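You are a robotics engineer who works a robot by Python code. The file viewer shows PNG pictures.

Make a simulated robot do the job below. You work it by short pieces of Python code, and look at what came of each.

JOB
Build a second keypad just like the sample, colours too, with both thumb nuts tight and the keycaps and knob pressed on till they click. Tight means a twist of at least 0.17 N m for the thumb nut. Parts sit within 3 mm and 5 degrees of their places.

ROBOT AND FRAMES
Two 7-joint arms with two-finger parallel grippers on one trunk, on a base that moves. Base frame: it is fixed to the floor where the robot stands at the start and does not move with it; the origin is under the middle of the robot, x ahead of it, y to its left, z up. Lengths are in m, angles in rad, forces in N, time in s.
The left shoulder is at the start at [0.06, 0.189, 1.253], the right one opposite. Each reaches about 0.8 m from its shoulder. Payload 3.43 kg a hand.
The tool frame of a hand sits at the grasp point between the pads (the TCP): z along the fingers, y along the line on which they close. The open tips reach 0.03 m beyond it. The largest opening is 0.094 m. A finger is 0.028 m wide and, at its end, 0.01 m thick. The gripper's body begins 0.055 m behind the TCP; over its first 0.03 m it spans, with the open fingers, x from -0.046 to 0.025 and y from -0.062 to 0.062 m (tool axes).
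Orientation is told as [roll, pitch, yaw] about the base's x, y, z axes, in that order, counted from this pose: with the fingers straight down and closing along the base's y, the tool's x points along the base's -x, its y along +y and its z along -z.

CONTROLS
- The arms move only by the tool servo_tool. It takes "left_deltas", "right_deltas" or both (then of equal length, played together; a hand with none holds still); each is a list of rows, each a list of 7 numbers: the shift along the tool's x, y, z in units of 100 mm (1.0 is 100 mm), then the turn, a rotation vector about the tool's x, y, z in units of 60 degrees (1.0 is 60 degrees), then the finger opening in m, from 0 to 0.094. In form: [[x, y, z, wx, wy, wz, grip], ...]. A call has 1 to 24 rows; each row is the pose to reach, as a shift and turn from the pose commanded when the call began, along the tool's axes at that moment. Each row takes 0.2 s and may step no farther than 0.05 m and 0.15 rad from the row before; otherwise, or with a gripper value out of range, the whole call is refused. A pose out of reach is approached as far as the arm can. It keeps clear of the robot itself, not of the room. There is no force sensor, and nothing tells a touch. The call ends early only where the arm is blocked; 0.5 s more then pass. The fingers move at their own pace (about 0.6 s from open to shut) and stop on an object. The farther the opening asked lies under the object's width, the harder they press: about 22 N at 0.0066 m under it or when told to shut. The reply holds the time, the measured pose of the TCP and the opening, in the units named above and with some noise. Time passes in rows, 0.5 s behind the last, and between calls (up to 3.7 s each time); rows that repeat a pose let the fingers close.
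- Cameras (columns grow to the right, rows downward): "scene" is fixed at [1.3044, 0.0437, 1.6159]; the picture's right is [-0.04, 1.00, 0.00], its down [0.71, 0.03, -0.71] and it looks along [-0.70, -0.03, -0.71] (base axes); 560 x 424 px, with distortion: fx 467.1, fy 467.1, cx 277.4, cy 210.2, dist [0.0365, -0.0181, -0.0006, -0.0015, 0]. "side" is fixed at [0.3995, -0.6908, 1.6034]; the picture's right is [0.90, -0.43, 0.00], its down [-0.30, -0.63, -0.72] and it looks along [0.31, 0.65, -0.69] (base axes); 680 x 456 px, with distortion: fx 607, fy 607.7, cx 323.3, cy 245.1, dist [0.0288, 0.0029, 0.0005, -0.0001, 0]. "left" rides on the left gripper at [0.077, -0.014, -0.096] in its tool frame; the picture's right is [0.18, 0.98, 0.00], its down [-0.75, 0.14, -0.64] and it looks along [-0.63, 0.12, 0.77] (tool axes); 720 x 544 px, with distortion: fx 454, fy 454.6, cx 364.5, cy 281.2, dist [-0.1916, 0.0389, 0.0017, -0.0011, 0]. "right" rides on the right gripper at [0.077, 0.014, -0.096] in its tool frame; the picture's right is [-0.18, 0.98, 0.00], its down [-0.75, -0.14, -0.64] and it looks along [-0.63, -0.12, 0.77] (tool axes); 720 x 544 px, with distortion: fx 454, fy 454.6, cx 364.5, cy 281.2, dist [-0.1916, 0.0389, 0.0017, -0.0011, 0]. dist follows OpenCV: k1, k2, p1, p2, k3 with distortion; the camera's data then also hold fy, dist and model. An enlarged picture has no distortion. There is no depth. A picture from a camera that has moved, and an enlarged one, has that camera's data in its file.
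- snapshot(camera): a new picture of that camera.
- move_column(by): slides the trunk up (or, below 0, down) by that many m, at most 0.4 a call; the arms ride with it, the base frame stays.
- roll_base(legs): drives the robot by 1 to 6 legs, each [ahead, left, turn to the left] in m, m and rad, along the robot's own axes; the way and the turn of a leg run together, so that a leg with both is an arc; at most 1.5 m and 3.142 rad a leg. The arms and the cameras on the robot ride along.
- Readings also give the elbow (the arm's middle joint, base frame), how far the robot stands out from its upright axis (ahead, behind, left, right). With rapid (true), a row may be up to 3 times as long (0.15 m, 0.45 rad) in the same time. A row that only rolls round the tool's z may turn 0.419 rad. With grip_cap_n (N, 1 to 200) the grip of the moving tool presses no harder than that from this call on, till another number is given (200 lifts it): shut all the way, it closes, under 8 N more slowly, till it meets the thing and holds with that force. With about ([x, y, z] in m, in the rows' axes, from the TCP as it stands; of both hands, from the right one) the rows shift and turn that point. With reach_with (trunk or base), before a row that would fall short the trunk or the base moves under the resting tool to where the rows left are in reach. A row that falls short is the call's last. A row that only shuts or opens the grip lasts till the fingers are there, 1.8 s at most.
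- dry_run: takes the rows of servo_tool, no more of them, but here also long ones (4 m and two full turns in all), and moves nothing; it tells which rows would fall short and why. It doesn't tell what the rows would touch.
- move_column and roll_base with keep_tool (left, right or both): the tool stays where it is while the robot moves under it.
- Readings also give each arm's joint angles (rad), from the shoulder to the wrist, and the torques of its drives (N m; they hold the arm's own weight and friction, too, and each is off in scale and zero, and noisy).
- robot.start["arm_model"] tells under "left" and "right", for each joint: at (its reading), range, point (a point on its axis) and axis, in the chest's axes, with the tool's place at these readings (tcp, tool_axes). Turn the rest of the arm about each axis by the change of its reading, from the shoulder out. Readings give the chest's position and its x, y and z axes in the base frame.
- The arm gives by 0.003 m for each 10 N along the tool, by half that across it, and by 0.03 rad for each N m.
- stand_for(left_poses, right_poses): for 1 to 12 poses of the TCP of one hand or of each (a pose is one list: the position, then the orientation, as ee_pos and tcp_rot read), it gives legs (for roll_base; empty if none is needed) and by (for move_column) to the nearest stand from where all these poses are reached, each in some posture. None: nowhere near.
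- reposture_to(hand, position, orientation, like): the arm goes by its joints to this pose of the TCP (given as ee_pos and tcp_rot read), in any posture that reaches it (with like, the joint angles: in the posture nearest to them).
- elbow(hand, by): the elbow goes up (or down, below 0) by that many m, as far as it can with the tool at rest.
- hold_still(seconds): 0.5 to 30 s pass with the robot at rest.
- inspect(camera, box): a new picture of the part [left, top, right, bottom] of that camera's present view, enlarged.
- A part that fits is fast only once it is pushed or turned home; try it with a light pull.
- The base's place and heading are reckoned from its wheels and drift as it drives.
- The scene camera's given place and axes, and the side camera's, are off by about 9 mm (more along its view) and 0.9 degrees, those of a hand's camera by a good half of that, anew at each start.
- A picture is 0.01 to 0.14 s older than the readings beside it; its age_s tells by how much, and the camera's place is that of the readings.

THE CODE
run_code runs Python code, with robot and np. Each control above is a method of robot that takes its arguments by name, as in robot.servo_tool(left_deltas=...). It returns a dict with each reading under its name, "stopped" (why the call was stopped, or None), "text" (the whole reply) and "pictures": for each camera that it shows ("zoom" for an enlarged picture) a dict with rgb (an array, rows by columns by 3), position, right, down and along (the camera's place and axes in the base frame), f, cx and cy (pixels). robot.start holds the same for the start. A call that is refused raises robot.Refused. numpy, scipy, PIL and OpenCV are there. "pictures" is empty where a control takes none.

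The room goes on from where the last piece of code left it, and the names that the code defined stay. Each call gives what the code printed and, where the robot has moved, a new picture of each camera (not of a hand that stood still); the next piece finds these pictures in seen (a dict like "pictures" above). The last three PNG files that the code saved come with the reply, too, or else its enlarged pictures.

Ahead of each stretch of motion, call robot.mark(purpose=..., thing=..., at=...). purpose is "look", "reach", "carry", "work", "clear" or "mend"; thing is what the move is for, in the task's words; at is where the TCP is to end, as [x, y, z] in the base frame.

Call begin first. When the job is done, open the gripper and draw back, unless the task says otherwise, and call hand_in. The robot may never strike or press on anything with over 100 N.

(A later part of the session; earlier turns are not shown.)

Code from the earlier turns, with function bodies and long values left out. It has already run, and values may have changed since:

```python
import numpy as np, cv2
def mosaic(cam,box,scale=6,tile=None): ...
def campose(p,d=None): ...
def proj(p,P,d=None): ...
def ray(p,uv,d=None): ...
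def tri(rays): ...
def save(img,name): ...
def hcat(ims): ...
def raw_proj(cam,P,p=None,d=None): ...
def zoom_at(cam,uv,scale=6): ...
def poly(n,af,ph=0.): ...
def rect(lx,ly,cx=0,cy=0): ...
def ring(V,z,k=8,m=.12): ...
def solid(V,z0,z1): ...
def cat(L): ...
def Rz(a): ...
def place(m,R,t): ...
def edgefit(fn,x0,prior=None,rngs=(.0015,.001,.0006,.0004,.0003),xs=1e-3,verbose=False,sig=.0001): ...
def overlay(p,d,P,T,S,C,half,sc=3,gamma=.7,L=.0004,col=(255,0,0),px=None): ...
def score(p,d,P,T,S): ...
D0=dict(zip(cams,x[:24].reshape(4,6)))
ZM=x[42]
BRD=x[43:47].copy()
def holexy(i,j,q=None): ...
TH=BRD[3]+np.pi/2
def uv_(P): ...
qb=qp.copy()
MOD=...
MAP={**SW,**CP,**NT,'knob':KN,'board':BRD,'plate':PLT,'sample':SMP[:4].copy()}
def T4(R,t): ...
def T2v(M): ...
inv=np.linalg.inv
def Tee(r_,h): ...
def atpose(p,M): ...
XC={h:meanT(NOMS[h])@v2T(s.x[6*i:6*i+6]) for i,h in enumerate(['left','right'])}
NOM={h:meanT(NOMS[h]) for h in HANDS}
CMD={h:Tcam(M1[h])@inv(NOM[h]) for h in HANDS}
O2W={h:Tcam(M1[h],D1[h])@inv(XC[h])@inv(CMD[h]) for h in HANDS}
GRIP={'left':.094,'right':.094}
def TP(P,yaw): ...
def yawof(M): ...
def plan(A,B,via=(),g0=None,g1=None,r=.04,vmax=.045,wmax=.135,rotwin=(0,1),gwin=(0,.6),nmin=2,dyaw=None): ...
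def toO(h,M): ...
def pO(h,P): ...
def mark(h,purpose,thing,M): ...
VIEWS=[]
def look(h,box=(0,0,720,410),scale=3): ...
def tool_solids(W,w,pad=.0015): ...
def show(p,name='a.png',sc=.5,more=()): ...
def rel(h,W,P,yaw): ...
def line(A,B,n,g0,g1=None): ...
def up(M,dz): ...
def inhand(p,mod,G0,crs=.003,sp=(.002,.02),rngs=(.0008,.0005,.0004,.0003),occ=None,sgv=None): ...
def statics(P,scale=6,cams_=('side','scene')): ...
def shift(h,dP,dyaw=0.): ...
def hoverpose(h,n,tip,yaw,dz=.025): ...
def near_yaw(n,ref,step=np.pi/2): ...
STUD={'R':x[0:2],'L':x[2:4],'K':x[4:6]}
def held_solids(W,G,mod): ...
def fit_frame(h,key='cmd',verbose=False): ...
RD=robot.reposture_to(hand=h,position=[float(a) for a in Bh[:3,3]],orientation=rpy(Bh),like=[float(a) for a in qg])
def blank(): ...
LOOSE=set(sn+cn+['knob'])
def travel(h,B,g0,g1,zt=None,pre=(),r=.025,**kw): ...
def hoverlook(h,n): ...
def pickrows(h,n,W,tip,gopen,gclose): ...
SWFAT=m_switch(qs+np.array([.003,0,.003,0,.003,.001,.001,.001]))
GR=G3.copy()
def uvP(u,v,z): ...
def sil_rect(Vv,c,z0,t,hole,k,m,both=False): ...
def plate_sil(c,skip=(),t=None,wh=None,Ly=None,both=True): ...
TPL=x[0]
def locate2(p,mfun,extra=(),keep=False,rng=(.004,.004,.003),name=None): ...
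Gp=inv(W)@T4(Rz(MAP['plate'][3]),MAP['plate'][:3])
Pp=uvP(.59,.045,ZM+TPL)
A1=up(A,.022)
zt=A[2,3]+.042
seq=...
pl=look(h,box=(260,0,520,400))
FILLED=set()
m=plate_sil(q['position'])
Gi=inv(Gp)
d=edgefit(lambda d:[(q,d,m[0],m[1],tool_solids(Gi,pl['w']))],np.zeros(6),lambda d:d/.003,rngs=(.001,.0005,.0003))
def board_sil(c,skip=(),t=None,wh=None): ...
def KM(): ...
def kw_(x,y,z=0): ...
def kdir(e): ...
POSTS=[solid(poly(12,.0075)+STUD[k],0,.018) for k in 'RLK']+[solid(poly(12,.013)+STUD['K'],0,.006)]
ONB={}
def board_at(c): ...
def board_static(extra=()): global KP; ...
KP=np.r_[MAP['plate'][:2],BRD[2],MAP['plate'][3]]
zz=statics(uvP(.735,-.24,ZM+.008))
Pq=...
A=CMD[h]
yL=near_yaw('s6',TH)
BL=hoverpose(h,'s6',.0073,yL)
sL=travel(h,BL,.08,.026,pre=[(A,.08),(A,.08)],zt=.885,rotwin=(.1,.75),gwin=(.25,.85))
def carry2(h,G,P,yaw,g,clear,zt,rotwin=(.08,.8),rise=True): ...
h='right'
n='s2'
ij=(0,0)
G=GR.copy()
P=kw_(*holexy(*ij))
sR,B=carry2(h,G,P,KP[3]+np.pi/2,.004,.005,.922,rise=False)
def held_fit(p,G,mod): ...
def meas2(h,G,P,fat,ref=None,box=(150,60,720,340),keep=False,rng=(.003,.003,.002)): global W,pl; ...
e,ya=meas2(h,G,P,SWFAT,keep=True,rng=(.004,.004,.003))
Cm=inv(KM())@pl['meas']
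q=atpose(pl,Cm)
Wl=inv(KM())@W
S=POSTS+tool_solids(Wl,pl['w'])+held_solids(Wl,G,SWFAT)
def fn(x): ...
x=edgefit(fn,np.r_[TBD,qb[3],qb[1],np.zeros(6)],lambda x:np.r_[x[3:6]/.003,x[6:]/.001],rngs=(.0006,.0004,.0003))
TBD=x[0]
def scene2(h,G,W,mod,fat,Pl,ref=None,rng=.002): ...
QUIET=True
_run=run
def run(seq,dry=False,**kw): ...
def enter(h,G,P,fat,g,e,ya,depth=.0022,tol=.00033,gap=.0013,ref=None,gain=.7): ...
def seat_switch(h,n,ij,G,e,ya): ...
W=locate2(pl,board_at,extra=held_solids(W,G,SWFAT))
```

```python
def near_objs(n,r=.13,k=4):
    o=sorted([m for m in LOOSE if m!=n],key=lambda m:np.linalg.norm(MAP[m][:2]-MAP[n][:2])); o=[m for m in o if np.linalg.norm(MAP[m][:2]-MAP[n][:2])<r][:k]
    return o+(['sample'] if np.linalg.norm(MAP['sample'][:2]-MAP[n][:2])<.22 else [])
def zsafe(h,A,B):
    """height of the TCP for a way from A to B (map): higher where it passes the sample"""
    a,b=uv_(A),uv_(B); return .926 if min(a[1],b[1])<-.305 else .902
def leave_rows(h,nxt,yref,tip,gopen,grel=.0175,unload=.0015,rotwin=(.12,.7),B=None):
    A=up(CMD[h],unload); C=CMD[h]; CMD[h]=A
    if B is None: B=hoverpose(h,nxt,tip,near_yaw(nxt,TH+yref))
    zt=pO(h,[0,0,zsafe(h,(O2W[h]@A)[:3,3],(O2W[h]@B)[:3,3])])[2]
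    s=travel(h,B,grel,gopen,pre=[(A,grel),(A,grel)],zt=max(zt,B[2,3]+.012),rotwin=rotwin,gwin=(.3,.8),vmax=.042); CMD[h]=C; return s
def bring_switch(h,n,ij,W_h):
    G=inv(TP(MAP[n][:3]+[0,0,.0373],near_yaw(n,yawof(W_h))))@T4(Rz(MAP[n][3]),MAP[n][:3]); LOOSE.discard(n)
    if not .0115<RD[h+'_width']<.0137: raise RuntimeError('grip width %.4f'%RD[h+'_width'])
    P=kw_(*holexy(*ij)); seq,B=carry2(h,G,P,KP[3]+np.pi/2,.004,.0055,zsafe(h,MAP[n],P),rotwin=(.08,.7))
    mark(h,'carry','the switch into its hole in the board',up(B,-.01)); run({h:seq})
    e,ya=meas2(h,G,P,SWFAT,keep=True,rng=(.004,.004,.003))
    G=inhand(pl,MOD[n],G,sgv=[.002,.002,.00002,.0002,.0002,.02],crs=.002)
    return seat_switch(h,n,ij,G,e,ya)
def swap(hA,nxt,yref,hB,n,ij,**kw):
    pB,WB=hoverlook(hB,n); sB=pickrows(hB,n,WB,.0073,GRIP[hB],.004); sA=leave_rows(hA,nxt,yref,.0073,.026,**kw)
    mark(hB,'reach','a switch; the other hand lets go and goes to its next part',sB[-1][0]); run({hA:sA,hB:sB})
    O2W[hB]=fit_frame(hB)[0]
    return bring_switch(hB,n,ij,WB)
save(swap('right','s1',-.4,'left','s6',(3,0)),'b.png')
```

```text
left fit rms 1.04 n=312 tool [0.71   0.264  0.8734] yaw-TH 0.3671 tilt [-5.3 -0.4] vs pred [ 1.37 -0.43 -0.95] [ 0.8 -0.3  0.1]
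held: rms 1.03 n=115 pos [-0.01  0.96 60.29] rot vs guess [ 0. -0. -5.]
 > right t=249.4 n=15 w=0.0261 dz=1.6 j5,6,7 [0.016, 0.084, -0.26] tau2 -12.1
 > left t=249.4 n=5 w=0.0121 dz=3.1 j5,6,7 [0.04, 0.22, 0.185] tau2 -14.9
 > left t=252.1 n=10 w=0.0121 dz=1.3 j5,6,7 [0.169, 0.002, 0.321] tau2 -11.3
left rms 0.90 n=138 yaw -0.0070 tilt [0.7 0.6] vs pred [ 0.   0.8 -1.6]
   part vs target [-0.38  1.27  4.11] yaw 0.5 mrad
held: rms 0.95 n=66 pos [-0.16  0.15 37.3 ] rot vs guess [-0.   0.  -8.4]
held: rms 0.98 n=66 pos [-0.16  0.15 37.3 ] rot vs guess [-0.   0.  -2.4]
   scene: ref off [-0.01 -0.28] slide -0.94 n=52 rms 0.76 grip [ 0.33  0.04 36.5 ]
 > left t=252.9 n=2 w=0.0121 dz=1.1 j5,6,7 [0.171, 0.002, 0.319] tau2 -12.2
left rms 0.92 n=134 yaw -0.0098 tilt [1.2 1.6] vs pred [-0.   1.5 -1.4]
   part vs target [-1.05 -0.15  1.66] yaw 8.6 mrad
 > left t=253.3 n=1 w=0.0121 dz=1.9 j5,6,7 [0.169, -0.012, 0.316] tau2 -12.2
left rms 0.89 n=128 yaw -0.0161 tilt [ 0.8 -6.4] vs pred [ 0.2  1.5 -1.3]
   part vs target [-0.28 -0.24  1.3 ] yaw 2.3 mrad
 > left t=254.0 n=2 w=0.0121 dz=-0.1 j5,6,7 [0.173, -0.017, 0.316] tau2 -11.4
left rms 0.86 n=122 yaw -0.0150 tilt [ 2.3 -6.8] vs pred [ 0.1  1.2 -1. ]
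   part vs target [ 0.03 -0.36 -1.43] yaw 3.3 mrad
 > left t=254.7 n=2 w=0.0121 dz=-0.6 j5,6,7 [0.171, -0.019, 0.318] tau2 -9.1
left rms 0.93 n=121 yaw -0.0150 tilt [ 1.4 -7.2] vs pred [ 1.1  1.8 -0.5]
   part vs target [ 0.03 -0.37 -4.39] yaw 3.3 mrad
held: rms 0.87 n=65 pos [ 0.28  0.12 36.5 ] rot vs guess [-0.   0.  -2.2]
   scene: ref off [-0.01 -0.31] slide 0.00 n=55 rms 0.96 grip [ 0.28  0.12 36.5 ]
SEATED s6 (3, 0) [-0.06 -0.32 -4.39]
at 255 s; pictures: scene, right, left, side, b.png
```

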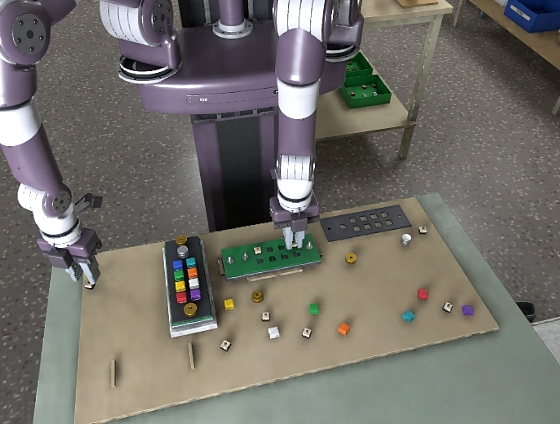

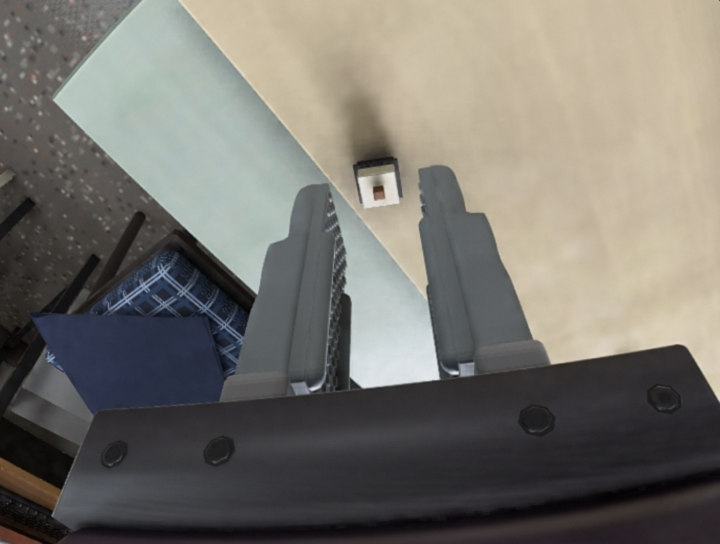

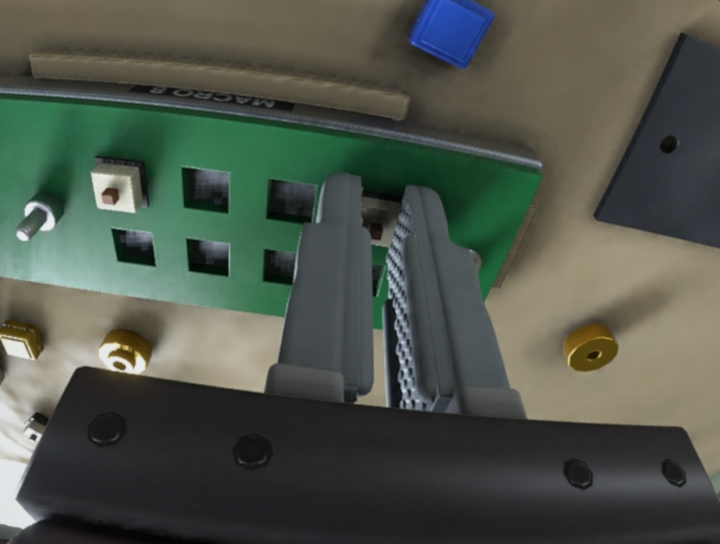

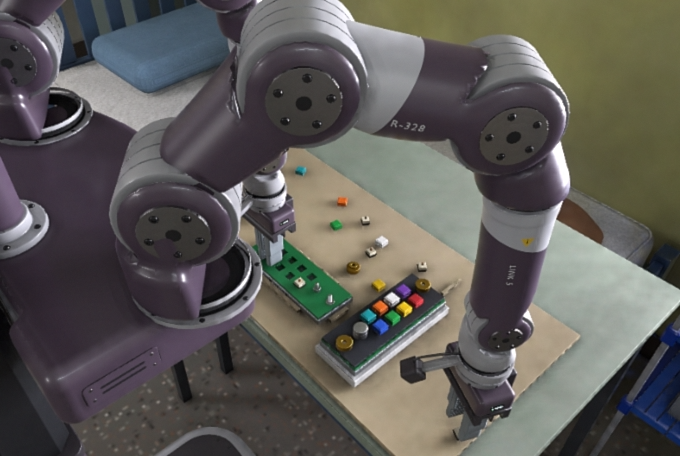

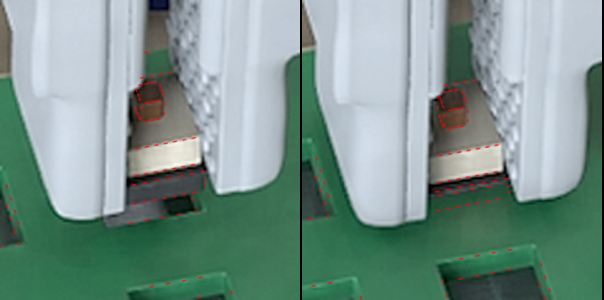

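```python
import inspect as _i
def enter(h,G,P,fat,g,e,ya,depth=.0022,tol=.00038,gap=.0015,ref=None,gain=.7):
    for attempt in range(4):
        for k in range(4):
            if np.abs(kdir(e)[:2]).max()<tol and -.0003<e[2]<gap+.0025: break
            dz=gap-e[2] if (e[2]>gap+.001 or e[2]<.0004) else 0
            B=shift(h,[-e[0],-e[1],dz],-ya if abs(ya)>.018 else 0)
            run({h:line(CMD[h],B,2 if np.linalg.norm(np.r_[e[:2],dz])>.002 else 1,g)}); e,ya=meas2(h,G,P,fat,ref)
        z0=e[2]; B=shift(h,[-e[0]*gain,-e[1]*gain,-z0-depth]); run({h:line(CMD[h],B,2,g)}); e,ya=meas2(h,G,P,fat,ref)
        if e[2]<-depth*.45: return e,ya
        print('   on the rim'); B=shift(h,[-e[0],-e[1],depth+.0012]); run({h:line(CMD[h],B,2,g)}); e,ya=meas2(h,G,P,fat,ref)
    raise RuntimeError('did not enter')
_hoverlook=hoverlook
def hoverlook(h,n):
    p,W_=_hoverlook(h,n); seen_n=len(p['PT'][0])
    if seen_n<150:   # only the part itself in view: blend its distance with the arm's own readings
        zc=np.mean([(fit_frame(h,k)[0]@M)[2,3] for k,M in (('cmd',p['cmd']),('rep',p['rep']@inv(NOM[h])),('ee',p['ee']))]); VIEWS[-1]['contact']=True
        dz=.6*(zc-W_[2,3]); r=MAP[n][:3]+[0,0,.008]-p['meas'][:3,3]; print('   lone part: z by picture %.4f, by readings %.4f'%(W_[2,3],zc))
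        W_=W_.copy(); W_[:3,3]+=r/r[2]*dz
    return p,W_
save(swap('left','s8',-.2,'right','s1',(0,1)),'b.png')
```

```text
right fit rms 0.97 n=117 tool [ 0.7613 -0.3744  0.8726] yaw-TH -0.4281 tilt [2.1 5.6] vs pred [ 1.93  1.63 -2.87] [ 0.3 -0.2  0.2]
held: rms 0.85 n=117 pos [-1.45 -0.09 59.44] rot vs guess [-0.   0.   3.6]
   lone part: z by picture 0.8726, by readings 0.8739
 > left t=258.1 n=13 w=0.0261 dz=2.8 j5,6,7 [-0.515, -0.01, -0.246] tau2 -13.8
 > right t=258.1 n=5 w=0.0120 dz=1.6 j5,6,7 [0.07, 0.066, -0.307] tau2 -12.0
 > right t=261.5 n=14 w=0.0120 dz=-0.6 j5,6,7 [0.098, -0.007, 0.414] tau2 -13.1
right rms 0.83 n=160 yaw -0.0085 tilt [-0.9  1.2] vs pred [ 1.4  0.9 -1.1]
   part vs target [-1.09 -0.31  4.75] yaw -1.0 mrad
held: rms 0.86 n=88 pos [-0.43 -0.04 37.29] rot vs guess [ 0.   0.  -4.5]
held: rms 0.85 n=88 pos [-0.43 -0.04 37.29] rot vs guess [0.  0.  0.3]
   scene: ref off [-0.09 -0.2 ] slide -1.67 n=56 rms 0.85 grip [ 0.44  0.06 35.87]
 > right t=263.0 n=2 w=0.0120 dz=-0.3 j5,6,7 [0.089, 0.002, 0.417] tau2 -12.2
right rms 0.66 n=155 yaw -0.0075 tilt [0.6 1.9] vs pred [ 1.   0.8 -1.1]
   part vs target [ 1.48 -0.74  1.76] yaw 4.2 mrad
 > right t=263.6 n=1 w=0.0120 dz=-0.1 j5,6,7 [0.086, 0.005, 0.422] tau2 -12.6
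right rms 0.66 n=154 yaw -0.0071 tilt [0.3 1.8] vs pred [ 1.   0.3 -0.7]
   part vs target [-0.04  0.24  1.65] yaw 4.6 mrad
 > right t=264.3 n=2 w=0.0120 dz=0.6 j5,6,7 [0.084, -0.002, 0.424] tau2 -12.7
right rms 0.76 n=147 yaw -0.0101 tilt [-0.4  2.2] vs pred [ 0.3  0.8 -2.5]
   part vs target [ 0.08  0.25 -2.63] yaw 1.6 mrad
 > right t=265.1 n=2 w=0.0120 dz=-1.6 j5,6,7 [0.084, 0.003, 0.424] tau2 -11.7
right rms 0.69 n=148 yaw -0.0072 tilt [0.8 1.7] vs pred [ 3.   0.4 -1.2]
   part vs target [-0.21  0.12 -4.51] yaw 4.5 mrad
held: rms 0.90 n=83 pos [ 0.37  0.06 35.87] rot vs guess [0.  0.  1.3]
   scene: ref off [-0.09 -0.24] slide -0.30 n=59 rms 0.88 grip [ 0.53  0.08 35.61]
SEATED s1 (0, 1) [-0.23  0.03 -4.25]
at 265 s; pictures: scene, right, left, side, b.png
```

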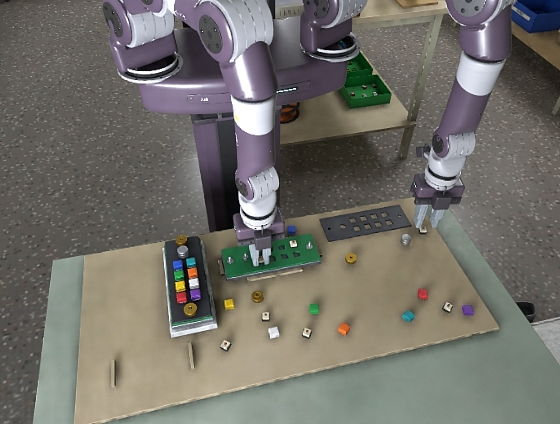

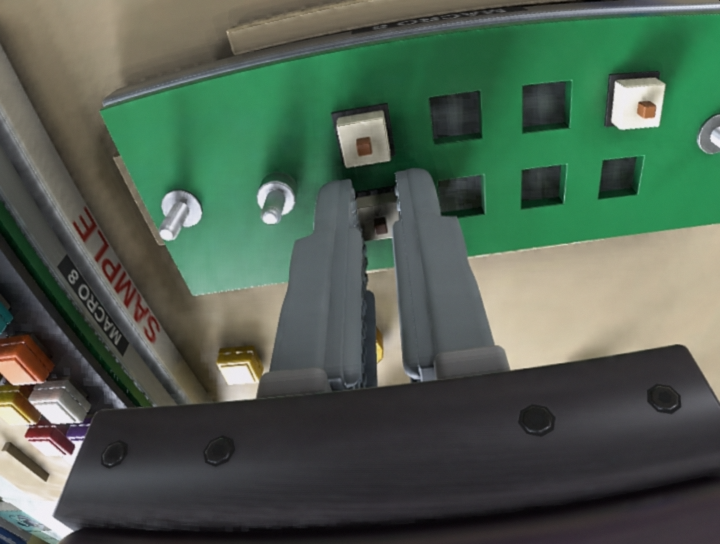

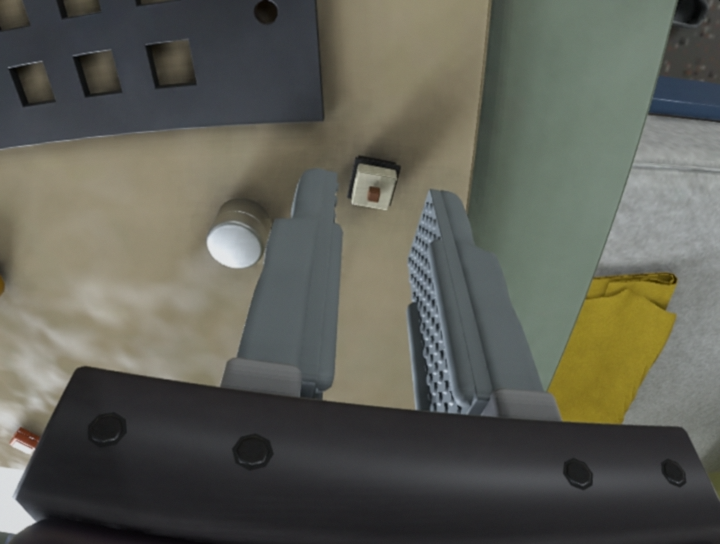

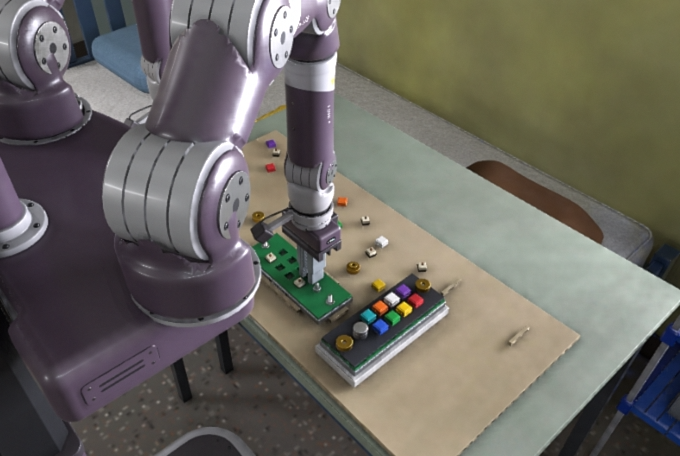

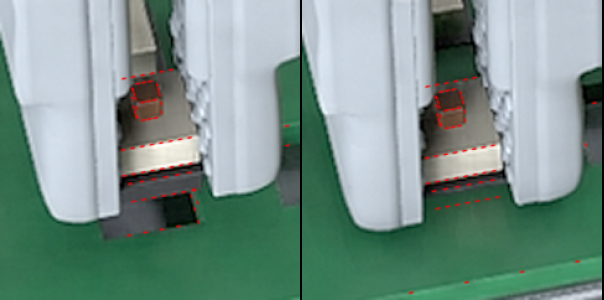

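```python
def hoverlook(h,n):
    p,W_=_hoverlook(h,n)
    if len(p['PT'][0])<150:
        zc=np.mean([(fit_frame(h,k)[0]@M)[2,3] for k,M in (('cmd',p['cmd']),('rep',p['rep']@inv(NOM[h])),('ee',p['ee']))]); VIEWS[-1]['contact']=True
        dz=.25*(zc-W_[2,3]); r=MAP[n][:3]+[0,0,.008]-p['meas'][:3,3]; print('   lone part: z by picture %.4f, by readings %.4f'%(W_[2,3],zc))
        W_=W_.copy(); W_[:3,3]+=r/r[2]*dz
    return p,W_
def pickrows(h,n,W,tip,gopen,gclose):
    B=rel(h,W,MAP[n][:3]+[0,0,.03+tip+.0001],near_yaw(n,yawof(W)))
    return line(CMD[h],B,3,gopen)+[(B,gopen),(B,gclose)]
save(swap('right','s3',-.6,'left','s8',(3,1)),'b.png')
```

```text
left fit rms 1.01 n=139 tool [0.5754 0.3435 0.8714] yaw-TH -0.2082 tilt [-6.1 -3.8] vs pred [ 0.68 -0.86 -1.65] [ 0.1 -0.  -0.2]
held: rms 0.90 n=108 pos [ 0.68 -0.2  58.26] rot vs guess [ 0.   0.1 12.7]
 > right t=268.9 n=13 w=0.0261 dz=1.1 j5,6,7 [0.002, 0.445, 0.826] tau2 -15.7
 > left t=268.9 n=5 w=0.0123 dz=3.6 j5,6,7 [-0.513, -0.003, -0.262] tau2 -12.8
 > left t=272.2 n=12 w=0.0123 dz=0.9 j5,6,7 [0.01, 0.03, 0.44] tau2 -12.3
left rms 0.81 n=130 yaw -0.0114 tilt [-0.1 -4.3] vs pred [-0.5  1.7 -0.6]
   part vs target [-1.12  0.65  4.56] yaw -3.9 mrad
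held: rms 0.74 n=67 pos [ 0.16 -0.1  37.3 ] rot vs guess [  0.   -0.  -12.7]
held: rms 0.78 n=66 pos [ 0.15 -0.02 37.3 ] rot vs guess [ 0.  -0.  -4.8]
   scene: ref off [-0.01 -0.26] slide 0.00 n=55 rms 0.78 grip [ 0.15 -0.02 37.3 ]
 > left t=273.1 n=2 w=0.0123 dz=1.4 j5,6,7 [0.009, 0.028, 0.447] tau2 -12.5
left rms 0.79 n=125 yaw -0.0080 tilt [-0.9 -3.9] vs pred [0.1 1.4 0.8]
   part vs target [ 0.32 -0.15  1.81] yaw 17.0 mrad
 > left t=273.7 n=2 w=0.0123 dz=1.4 j5,6,7 [0.009, 0.023, 0.443] tau2 -12.7
left rms 0.73 n=127 yaw -0.0079 tilt [-0.6 -2.1] vs pred [-0.3  1.2 -0.7]
   part vs target [-0.5  -0.34 -2.63] yaw 17.1 mrad
 > left t=274.3 n=2 w=0.0123 dz=-2.4 j5,6,7 [0.009, 0.021, 0.445] tau2 -10.6
left rms 0.76 n=126 yaw -0.0080 tilt [-1.8 -3. ] vs pred [0.7 1.4 0.5]
   part vs target [-0.5  -0.41 -4.22] yaw 17.0 mrad
held: rms 1.02 n=67 pos [ 0.14  0.24 37.3 ] rot vs guess [-0.   0.  10.6]
   scene: ref off [-0.03 -0.28] slide 0.10 n=54 rms 1.06 grip [ 0.09  0.25 37.38]
SEATED s8 (3, 1) [-0.78 -0.35 -4.3 ]
at 274 s; pictures: scene, right, left, side, b.png
```

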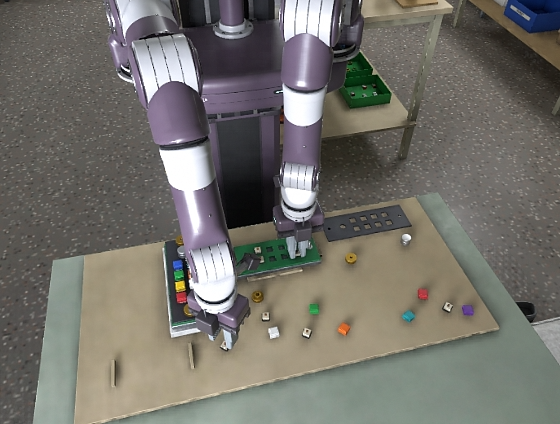

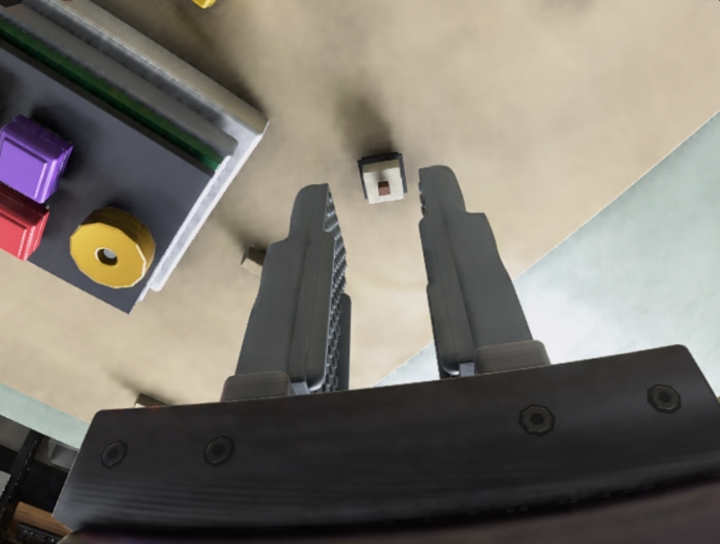

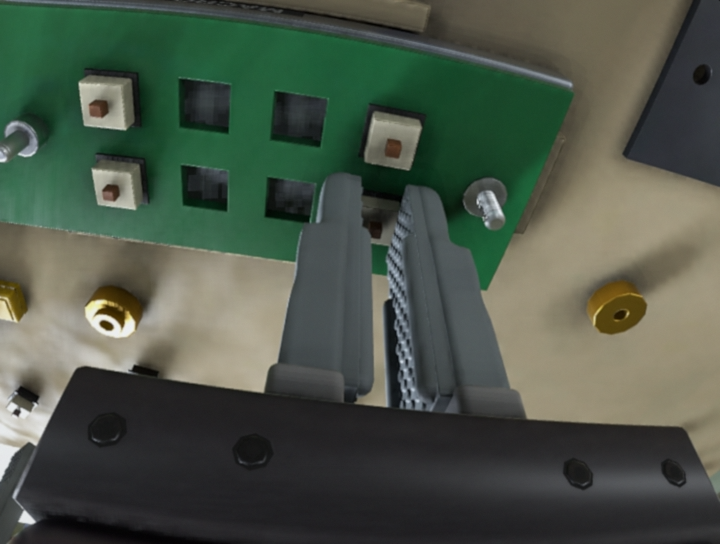

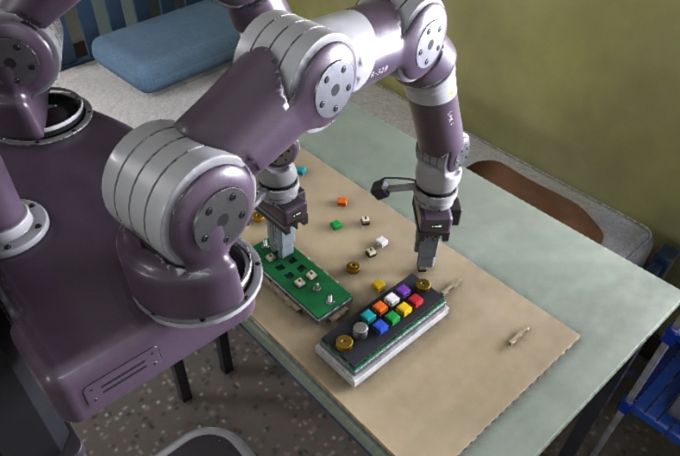

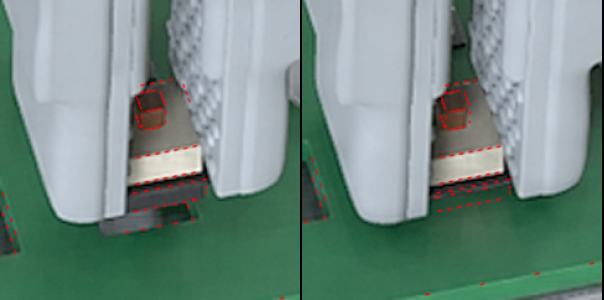

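```python
import inspect as _ins
names=[k for k,v in globals().items() if callable(v) and hasattr(v,'__code__')]
for n in MAP: print(n,np.round(uv_(MAP[n][:3]),4),np.round(MAP[n][3:]-TH,3) if len(MAP[n])>3 else '')
for h in ('left','right'): print(h,np.round(uv_((O2W[h]@CMD[h])[:3,3]),4),round(yawof(O2W[h]@CMD[h])-TH,3))
print(RD.keys())
a=robot.snapshot(camera='scene')['pictures']['scene']; b=robot.snapshot(camera='side')['pictures']['side']
save(hcat([a['rgb'],b['rgb']]),'a.png')
```

```text
s1 [ 0.6254 -0.5748  0.8131] [-0.432]
s2 [ 0.7247 -0.4921  0.8131] [0.322]
s3 [ 0.8291 -0.3232  0.8131] [-0.71]
s4 [ 0.7863 -0.2366  0.8131] [-0.191]
s5 [ 0.8402 -0.1676  0.8131] [-0.601]
s6 [0.7553 0.0531 0.8131] [-1.199]
s7 [0.8507 0.1223 0.8131] [-0.852]
s8 [0.6484 0.1664 0.8131] [-0.224]
blue [ 0.5732 -0.1281  0.8131] [-0.251]
yellow [ 0.7396 -0.3019  0.8131] [-0.046]
green [ 0.7902 -0.1383  0.8131] [-0.217]
white [ 0.8227 -0.2287  0.8131] [0.025]
orange [ 0.8473 -0.0945  0.8131] [-0.853]
teal [0.8505 0.039  0.8131] [-1.127]
red [0.8086 0.0895 0.8131] [-0.375]
purple [0.8643 0.1579 0.8131] [-0.279]
nutA [ 0.69   -0.025   0.8131] [-0.287]
nutB [ 0.7367 -0.2434  0.8131] [-0.287]
knob [0.6674 0.1154 0.8131] [-0.287]
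board [ 0.6436 -0.1941  0.8315] [-1.571]
plate [ 0.6437 -0.1932  0.8367] [-1.579]
sample [ 0.6755 -0.3768  0.8531] [-3.141]
left [ 0.6574 -0.1398  0.864 ] -0.008
right [ 0.8291 -0.3232  0.8754] -0.71
dict_keys(['stopped', 'text', 'time_s', 'left_ee_pos', 'left_tcp_rot', 'left_width', 'left_joint angles', 'left_joint torques', 'left_elbow', 'right_ee_pos', 'right_tcp_rot', 'right_width', 'right_joint angles', 'right_joint torques', 'right_elbow', "left joints allow a turn about the tool's z of", 'trunk travel left (down, up)', 'robot x, y, heading', 'stands out', 'chest position', 'chest axes', 'pictures'])
at 274 s; pictures: a.png
```

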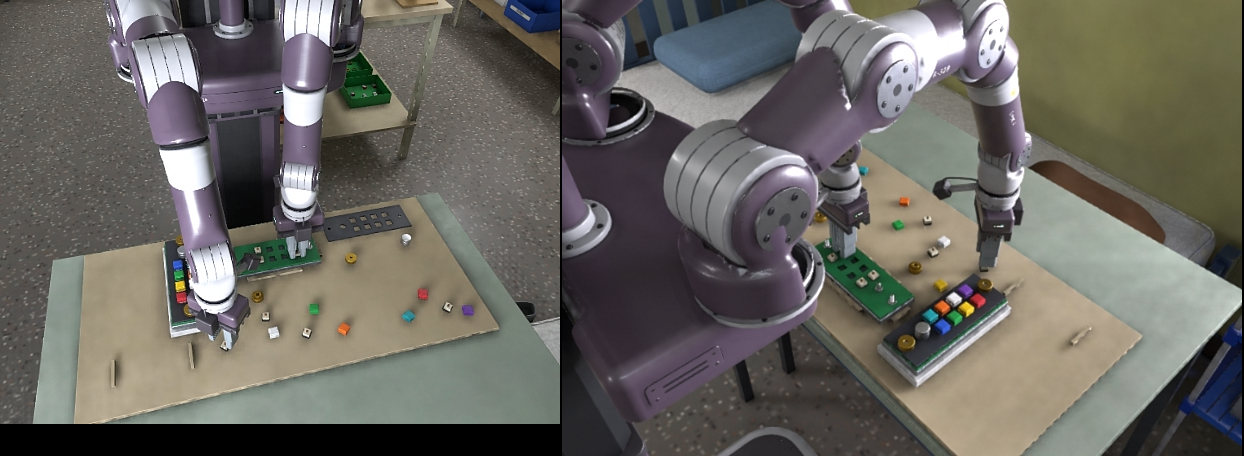

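```python
save(swap('left','s7',.7,'right','s3',(1,1)),'b.png')
```

```text
right fit rms 1.11 n=428 tool [ 0.8851 -0.0772  0.8745] yaw-TH -0.7142 tilt [3.3 1.1] vs pred [ 0.72  0.09 -1.58] [0.6 0.5 0.5]
held: rms 1.04 n=116 pos [-0.86  1.88 61.39] rot vs guess [ 0.   0.  -3.8]
 > left t=278.3 n=14 w=0.0262 dz=1.4 j5,6,7 [0.007, 0.595, 0.456] tau2 -17.8
 > right t=278.3 n=5 w=0.0123 dz=-0.8 j5,6,7 [0.003, 0.447, 0.813] tau2 -15.3
 > right t=281.2 n=11 w=0.0123 dz=0.4 j5,6,7 [0.03, 0.038, 0.541] tau2 -12.6
right rms 0.67 n=113 yaw -0.0078 tilt [1.2 0.4] vs pred [ 1.9  0.3 -1.3]
   part vs target [ 2.24 -0.9   5.37] yaw -0.2 mrad
held: rms 0.90 n=93 pos [ 0.48  0.19 37.3 ] rot vs guess [0.  0.  0.3]
held: rms 0.91 n=91 pos [ 0.48  0.19 37.3 ] rot vs guess [ 0.   0.  -0.8]
   scene: ref off [-0.06 -0.3 ] slide 1.47 n=57 rms 0.84 grip [-0.28  0.11 38.56]
 > right t=281.8 n=2 w=0.0123 dz=0.3 j5,6,7 [-0.009, 0.047, 0.588] tau2 -13.0
right rms 0.64 n=106 yaw -0.0074 tilt [0.6 0.1] vs pred [ 1.8  1.8 -0.7]
   part vs target [-0.7   0.56  1.47] yaw 0.6 mrad
 > right t=282.2 n=1 w=0.0123 dz=0.0 j5,6,7 [-0.009, 0.045, 0.586] tau2 -13.3
right rms 0.70 n=106 yaw -0.0073 tilt [ 1.3 -0.3] vs pred [ 1.9  1.9 -0.8]
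   part vs target [-0.74  0.57  1.64] yaw 0.7 mrad
 > right t=282.6 n=1 w=0.0123 dz=-0.2 j5,6,7 [-0.009, 0.042, 0.586] tau2 -12.8
right rms 0.65 n=105 yaw -0.0074 tilt [1.7 0.1] vs pred [ 2.2  0.8 -0.8]
   part vs target [-0.02 -0.22  1.99] yaw 0.6 mrad
 > right t=283.4 n=2 w=0.0123 dz=-0.1 j5,6,7 [-0.01, 0.033, 0.586] tau2 -12.5
right rms 0.71 n=103 yaw -0.0042 tilt [3.9 0.3] vs pred [ 2.2  0.2 -0.6]
   part vs target [ 0.08  0.04 -2.34] yaw 3.8 mrad
 > right t=284.0 n=2 w=0.0123 dz=-1.8 j5,6,7 [-0.009, 0.031, 0.586] tau2 -10.8
right rms 0.62 n=105 yaw -0.0040 tilt [5.  0.4] vs pred [ 0.6 -0.2 -1.1]
   part vs target [ 0.12  0.11 -4.99] yaw 4.0 mrad
held: rms 0.89 n=92 pos [-0.31  0.11 38.56] rot vs guess [0.  0.  4.2]
   scene: ref off [-0.04 -0.3 ] slide -0.71 n=59 rms 0.81 grip [ 0.06  0.15 37.95]
SEATED s3 (1, 1) [ 0.08 -0.23 -4.38]
at 284 s; pictures: scene, right, left, side, b.png
```

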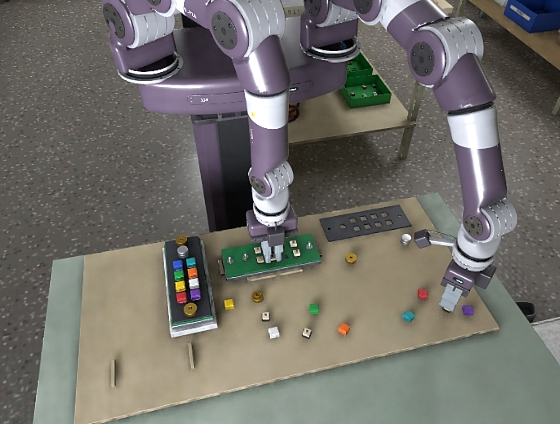

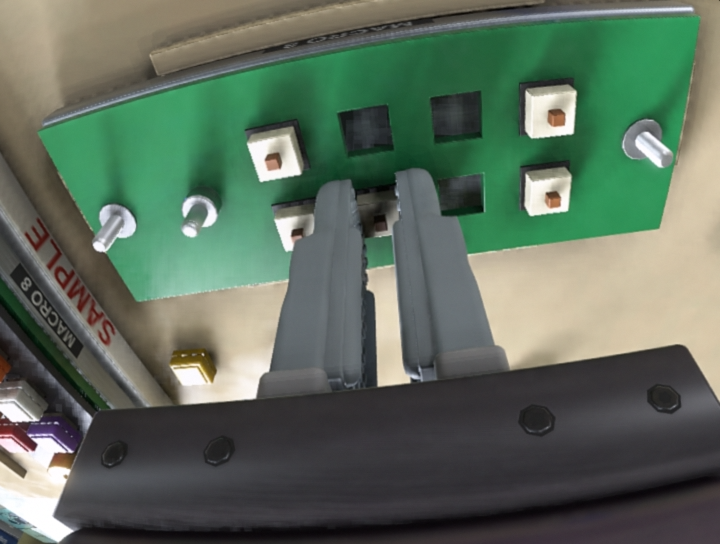

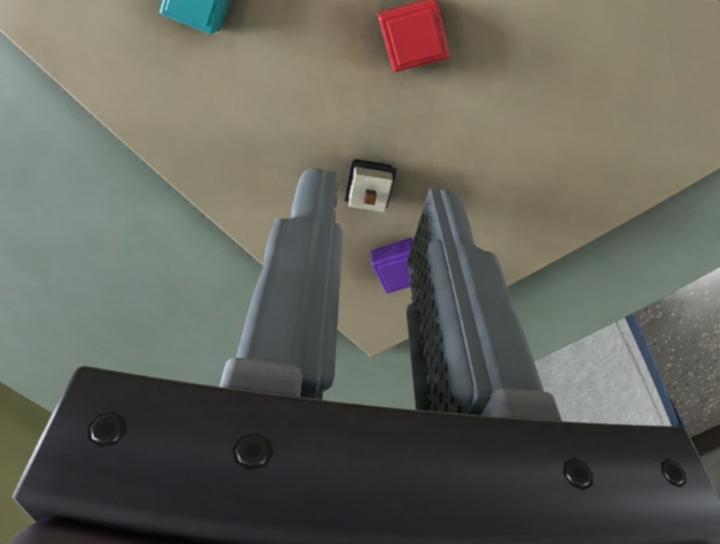

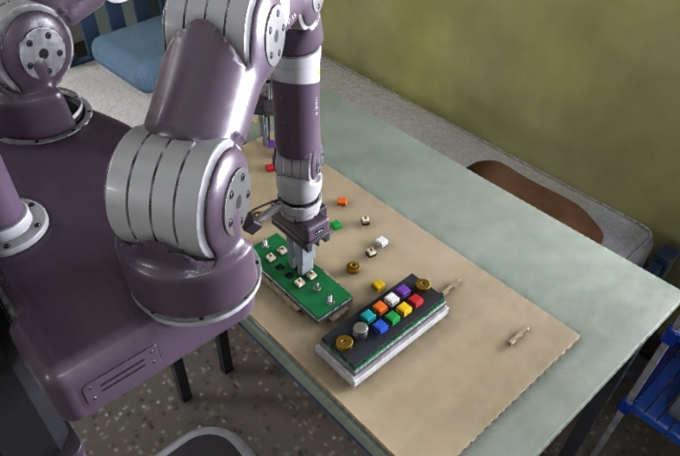

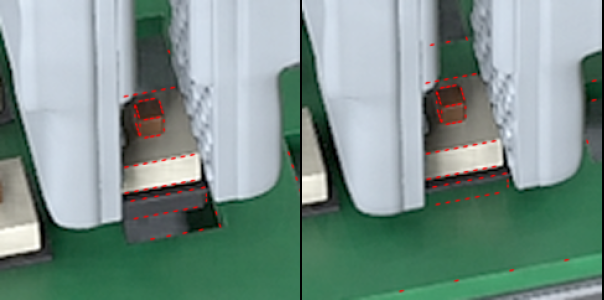

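```python
def consecutive(h,n,yref,ij):
    s=leave_rows(h,n,yref,.0073,.026); mark(h,'reach','the next switch',s[-1][0]); run({h:s})
    pB,WB=hoverlook(h,n); sB=pickrows(h,n,WB,.0073,GRIP[h],.004); mark(h,'reach','a switch',sB[-1][0]); run({h:sB})
    O2W[h]=fit_frame(h)[0]
    return bring_switch(h,n,ij,WB)
save(consecutive('right','s4',0.,(1,0)),'b.png')
```

```text
> right t=286.3 n=9 w=0.0263 dz=-0.7 j5,6,7 [0.009, 0.365, 0.504] tau2 -15.5
right fit rms 1.06 n=589 tool [ 0.819  -0.0065  0.8755] yaw-TH -0.1936 tilt [2.1 1.5] vs pred [ 0.45  1.23 -1.56] [ 0.2 -1.9  2.2]
held: rms 0.99 n=118 pos [-2.39  1.43 62.35] rot vs guess [-0.   0.   5.9]
 > right t=287.7 n=5 w=0.0123 dz=1.4 j5,6,7 [0.007, 0.365, 0.506] tau2 -15.4
 > right t=290.1 n=8 w=0.0122 dz=1.0 j5,6,7 [0.136, 0.014, 0.487] tau2 -11.4
right rms 0.62 n=78 yaw -0.0074 tilt [2.7 2.9] vs pred [ 1.9  1.9 -1.7]
   part vs target [-0.92 -1.59  4.49] yaw 0.1 mrad
held: rms 0.78 n=98 pos [ 0.58 -0.02 37.3 ] rot vs guess [ 0.   0.  -9.4]
held: rms 0.78 n=98 pos [ 0.58 -0.02 37.29] rot vs guess [ 0.   0.  -0.4]
   scene: ref off [ 0.83 -0.09] slide -1.11 n=67 rms 0.94 grip [ 1.15  0.05 36.34]
 > right t=290.9 n=2 w=0.0122 dz=1.3 j5,6,7 [0.126, 0.016, 0.487] tau2 -11.9
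right rms 0.70 n=89 yaw -0.0056 tilt [2.4 4.7] vs pred [ 1.4  1.7 -1.3]
   part vs target [0.89 0.58 1.53] yaw 11.7 mrad
 > right t=291.3 n=1 w=0.0122 dz=0.9 j5,6,7 [0.124, 0.016, 0.49] tau2 -12.5
right rms 0.72 n=81 yaw -0.0060 tilt [2.  5.1] vs pred [ 2.   1.9 -0.8]
   part vs target [-0.13  0.55  1.76] yaw 11.3 mrad
 > right t=291.6 n=1 w=0.0122 dz=0.7 j5,6,7 [0.126, 0.016, 0.49] tau2 -12.3
right rms 0.76 n=80 yaw -0.0059 tilt [2.  5.3] vs pred [ 2.1  1.9 -0.8]
   part vs target [-0.25  0.51  1.81] yaw 11.3 mrad
 > right t=292.0 n=1 w=0.0122 dz=0.1 j5,6,7 [0.127, 0.01, 0.492] tau2 -12.4
right rms 0.66 n=78 yaw -0.0057 tilt [2.1 4.4] vs pred [ 1.9  1.7 -1.3]
   part vs target [-0.46 -1.25  1.08] yaw 11.5 mrad
 > right t=292.8 n=2 w=0.0122 dz=0.1 j5,6,7 [0.126, 0.012, 0.49] tau2 -11.9
right rms 0.79 n=77 yaw -0.0062 tilt [1.8 3.6] vs pred [ 1.7  2.  -0.8]
   part vs target [-0.23 -0.27 -1.21] yaw 11.0 mrad
 > right t=293.4 n=2 w=0.0122 dz=-0.5 j5,6,7 [0.131, 0.016, 0.485] tau2 -11.5
right rms 0.69 n=68 yaw -0.0080 tilt [-1.2  1.6] vs pred [ 1.6  3.  -0.8]
   part vs target [-0.72 -0.01 -4.52] yaw 9.3 mrad
held: rms 0.74 n=89 pos [ 1.11  0.05 36.34] rot vs guess [ 0.  -0.   6.4]
   scene: ref off [ 0.83 -0.17] slide 0.00 n=61 rms 1.32 grip [ 1.11  0.05 36.34]
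SEATED s4 (1, 0) [-0.73  0.03 -4.52]
at 293 s; pictures: scene, right, side, b.png
```

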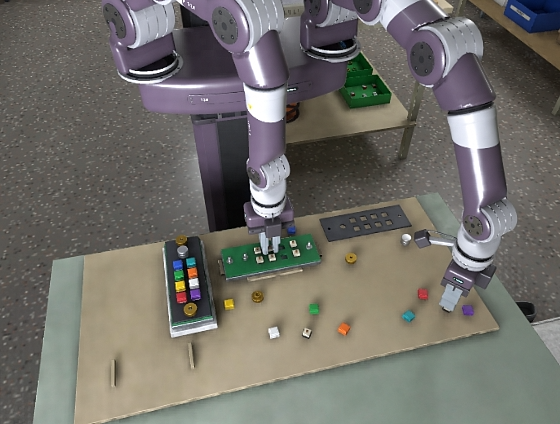

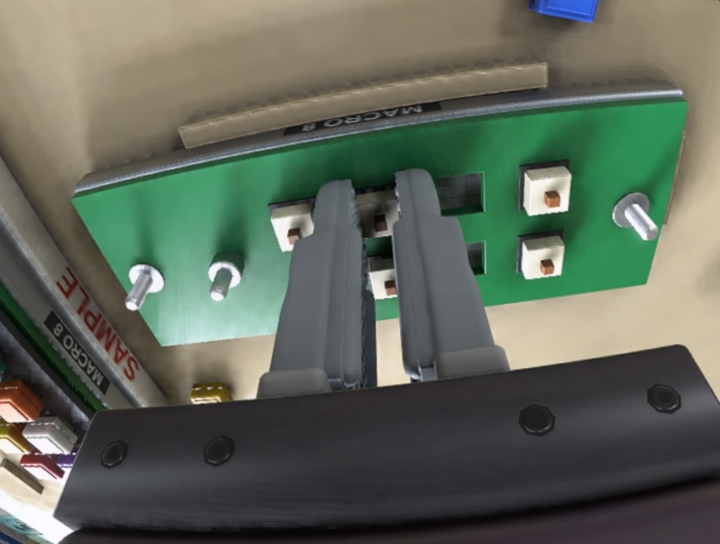

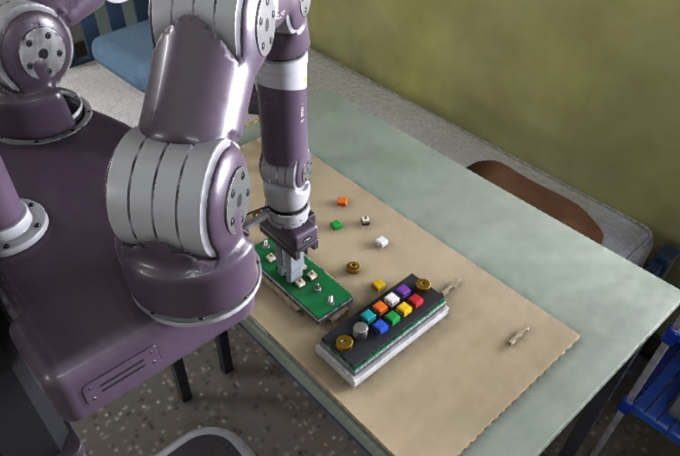

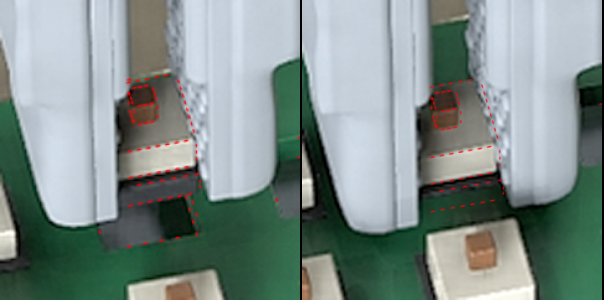

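```python
WAITR=toO('right',TP(uvP(.675,-.475,.925),TH))
save(swap('right',None,0,'left','s7',(2,1),B=WAITR),'b.png')
```

```text
left fit rms 1.01 n=305 tool [0.7797 0.3573 0.8731] yaw-TH 0.7156 tilt [-5.9 -3.1] vs pred [-1.28  0.47 -0.75] [-0.8  0.6 -0.7]
held: rms 1.03 n=115 pos [-1.59 -0.9  60.03] rot vs guess [ 0.1 -0.  -3.9]
 > right t=296.7 n=13 w=0.0264 dz=-1.1 j5,6,7 [-0.218, -0.003, -0.099] tau2 -12.3
 > left t=296.7 n=5 w=0.0123 dz=1.8 j5,6,7 [0.01, 0.614, 0.463] tau2 -17.6
 > left t=300.2 n=13 w=0.0123 dz=1.3 j5,6,7 [-0.014, 0.059, 0.536] tau2 -13.5
left rms 0.56 n=64 yaw -0.0078 tilt [ 0.8 -2. ] vs pred [-0.3  2.6  0.5]
   part vs target [-3.78 -0.45  4.94] yaw -0.2 mrad
held: rms 0.83 n=67 pos [ 0.99 -0.2  37.3 ] rot vs guess [ 0.  -0.  -1.4]
held: rms 0.82 n=67 pos [ 0.99 -0.21 37.3 ] rot vs guess [ 0.  -0.  -0.6]
   scene: ref off [-0.5   0.06] slide 0.98 n=57 rms 0.94 grip [ 0.48 -0.09 38.14]
 > left t=301.1 n=2 w=0.0123 dz=0.7 j5,6,7 [-0.016, 0.065, 0.546] tau2 -13.2
left rms 0.67 n=63 yaw -0.0073 tilt [ 1.3 -2.7] vs pred [0.1 3.4 0.4]
   part vs target [ 0.36 -0.08  2.16] yaw 2.1 mrad
 > left t=301.8 n=2 w=0.0123 dz=2.3 j5,6,7 [-0.016, 0.061, 0.548] tau2 -13.6
left rms 0.59 n=61 yaw -0.0071 tilt [ 1.4 -1.2] vs pred [0.2 0.8 0.9]
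   part vs target [ 0.27  0.04 -3.15] yaw 2.3 mrad
 > left t=302.3 n=2 w=0.0123 dz=-0.0 j5,6,7 [-0.009, 0.065, 0.539] tau2 -12.8
left rms 0.63 n=61 yaw -0.0076 tilt [ 0.8 -0.7] vs pred [-0.4  2.9  0.3]
   part vs target [-0.17  0.35 -4.38] yaw 1.9 mrad
held: rms 0.99 n=65 pos [ 0.47 -0.02 38.13] rot vs guess [ 0.   0.  -9.8]
   scene: ref off [-0.64  0.02] slide 0.00 n=56 rms 0.99 grip [ 0.47 -0.02 38.13]
SEATED s7 (2, 1) [-0.24  0.36 -4.37]
at 302 s; pictures: scene, right, left, side, b.png
```

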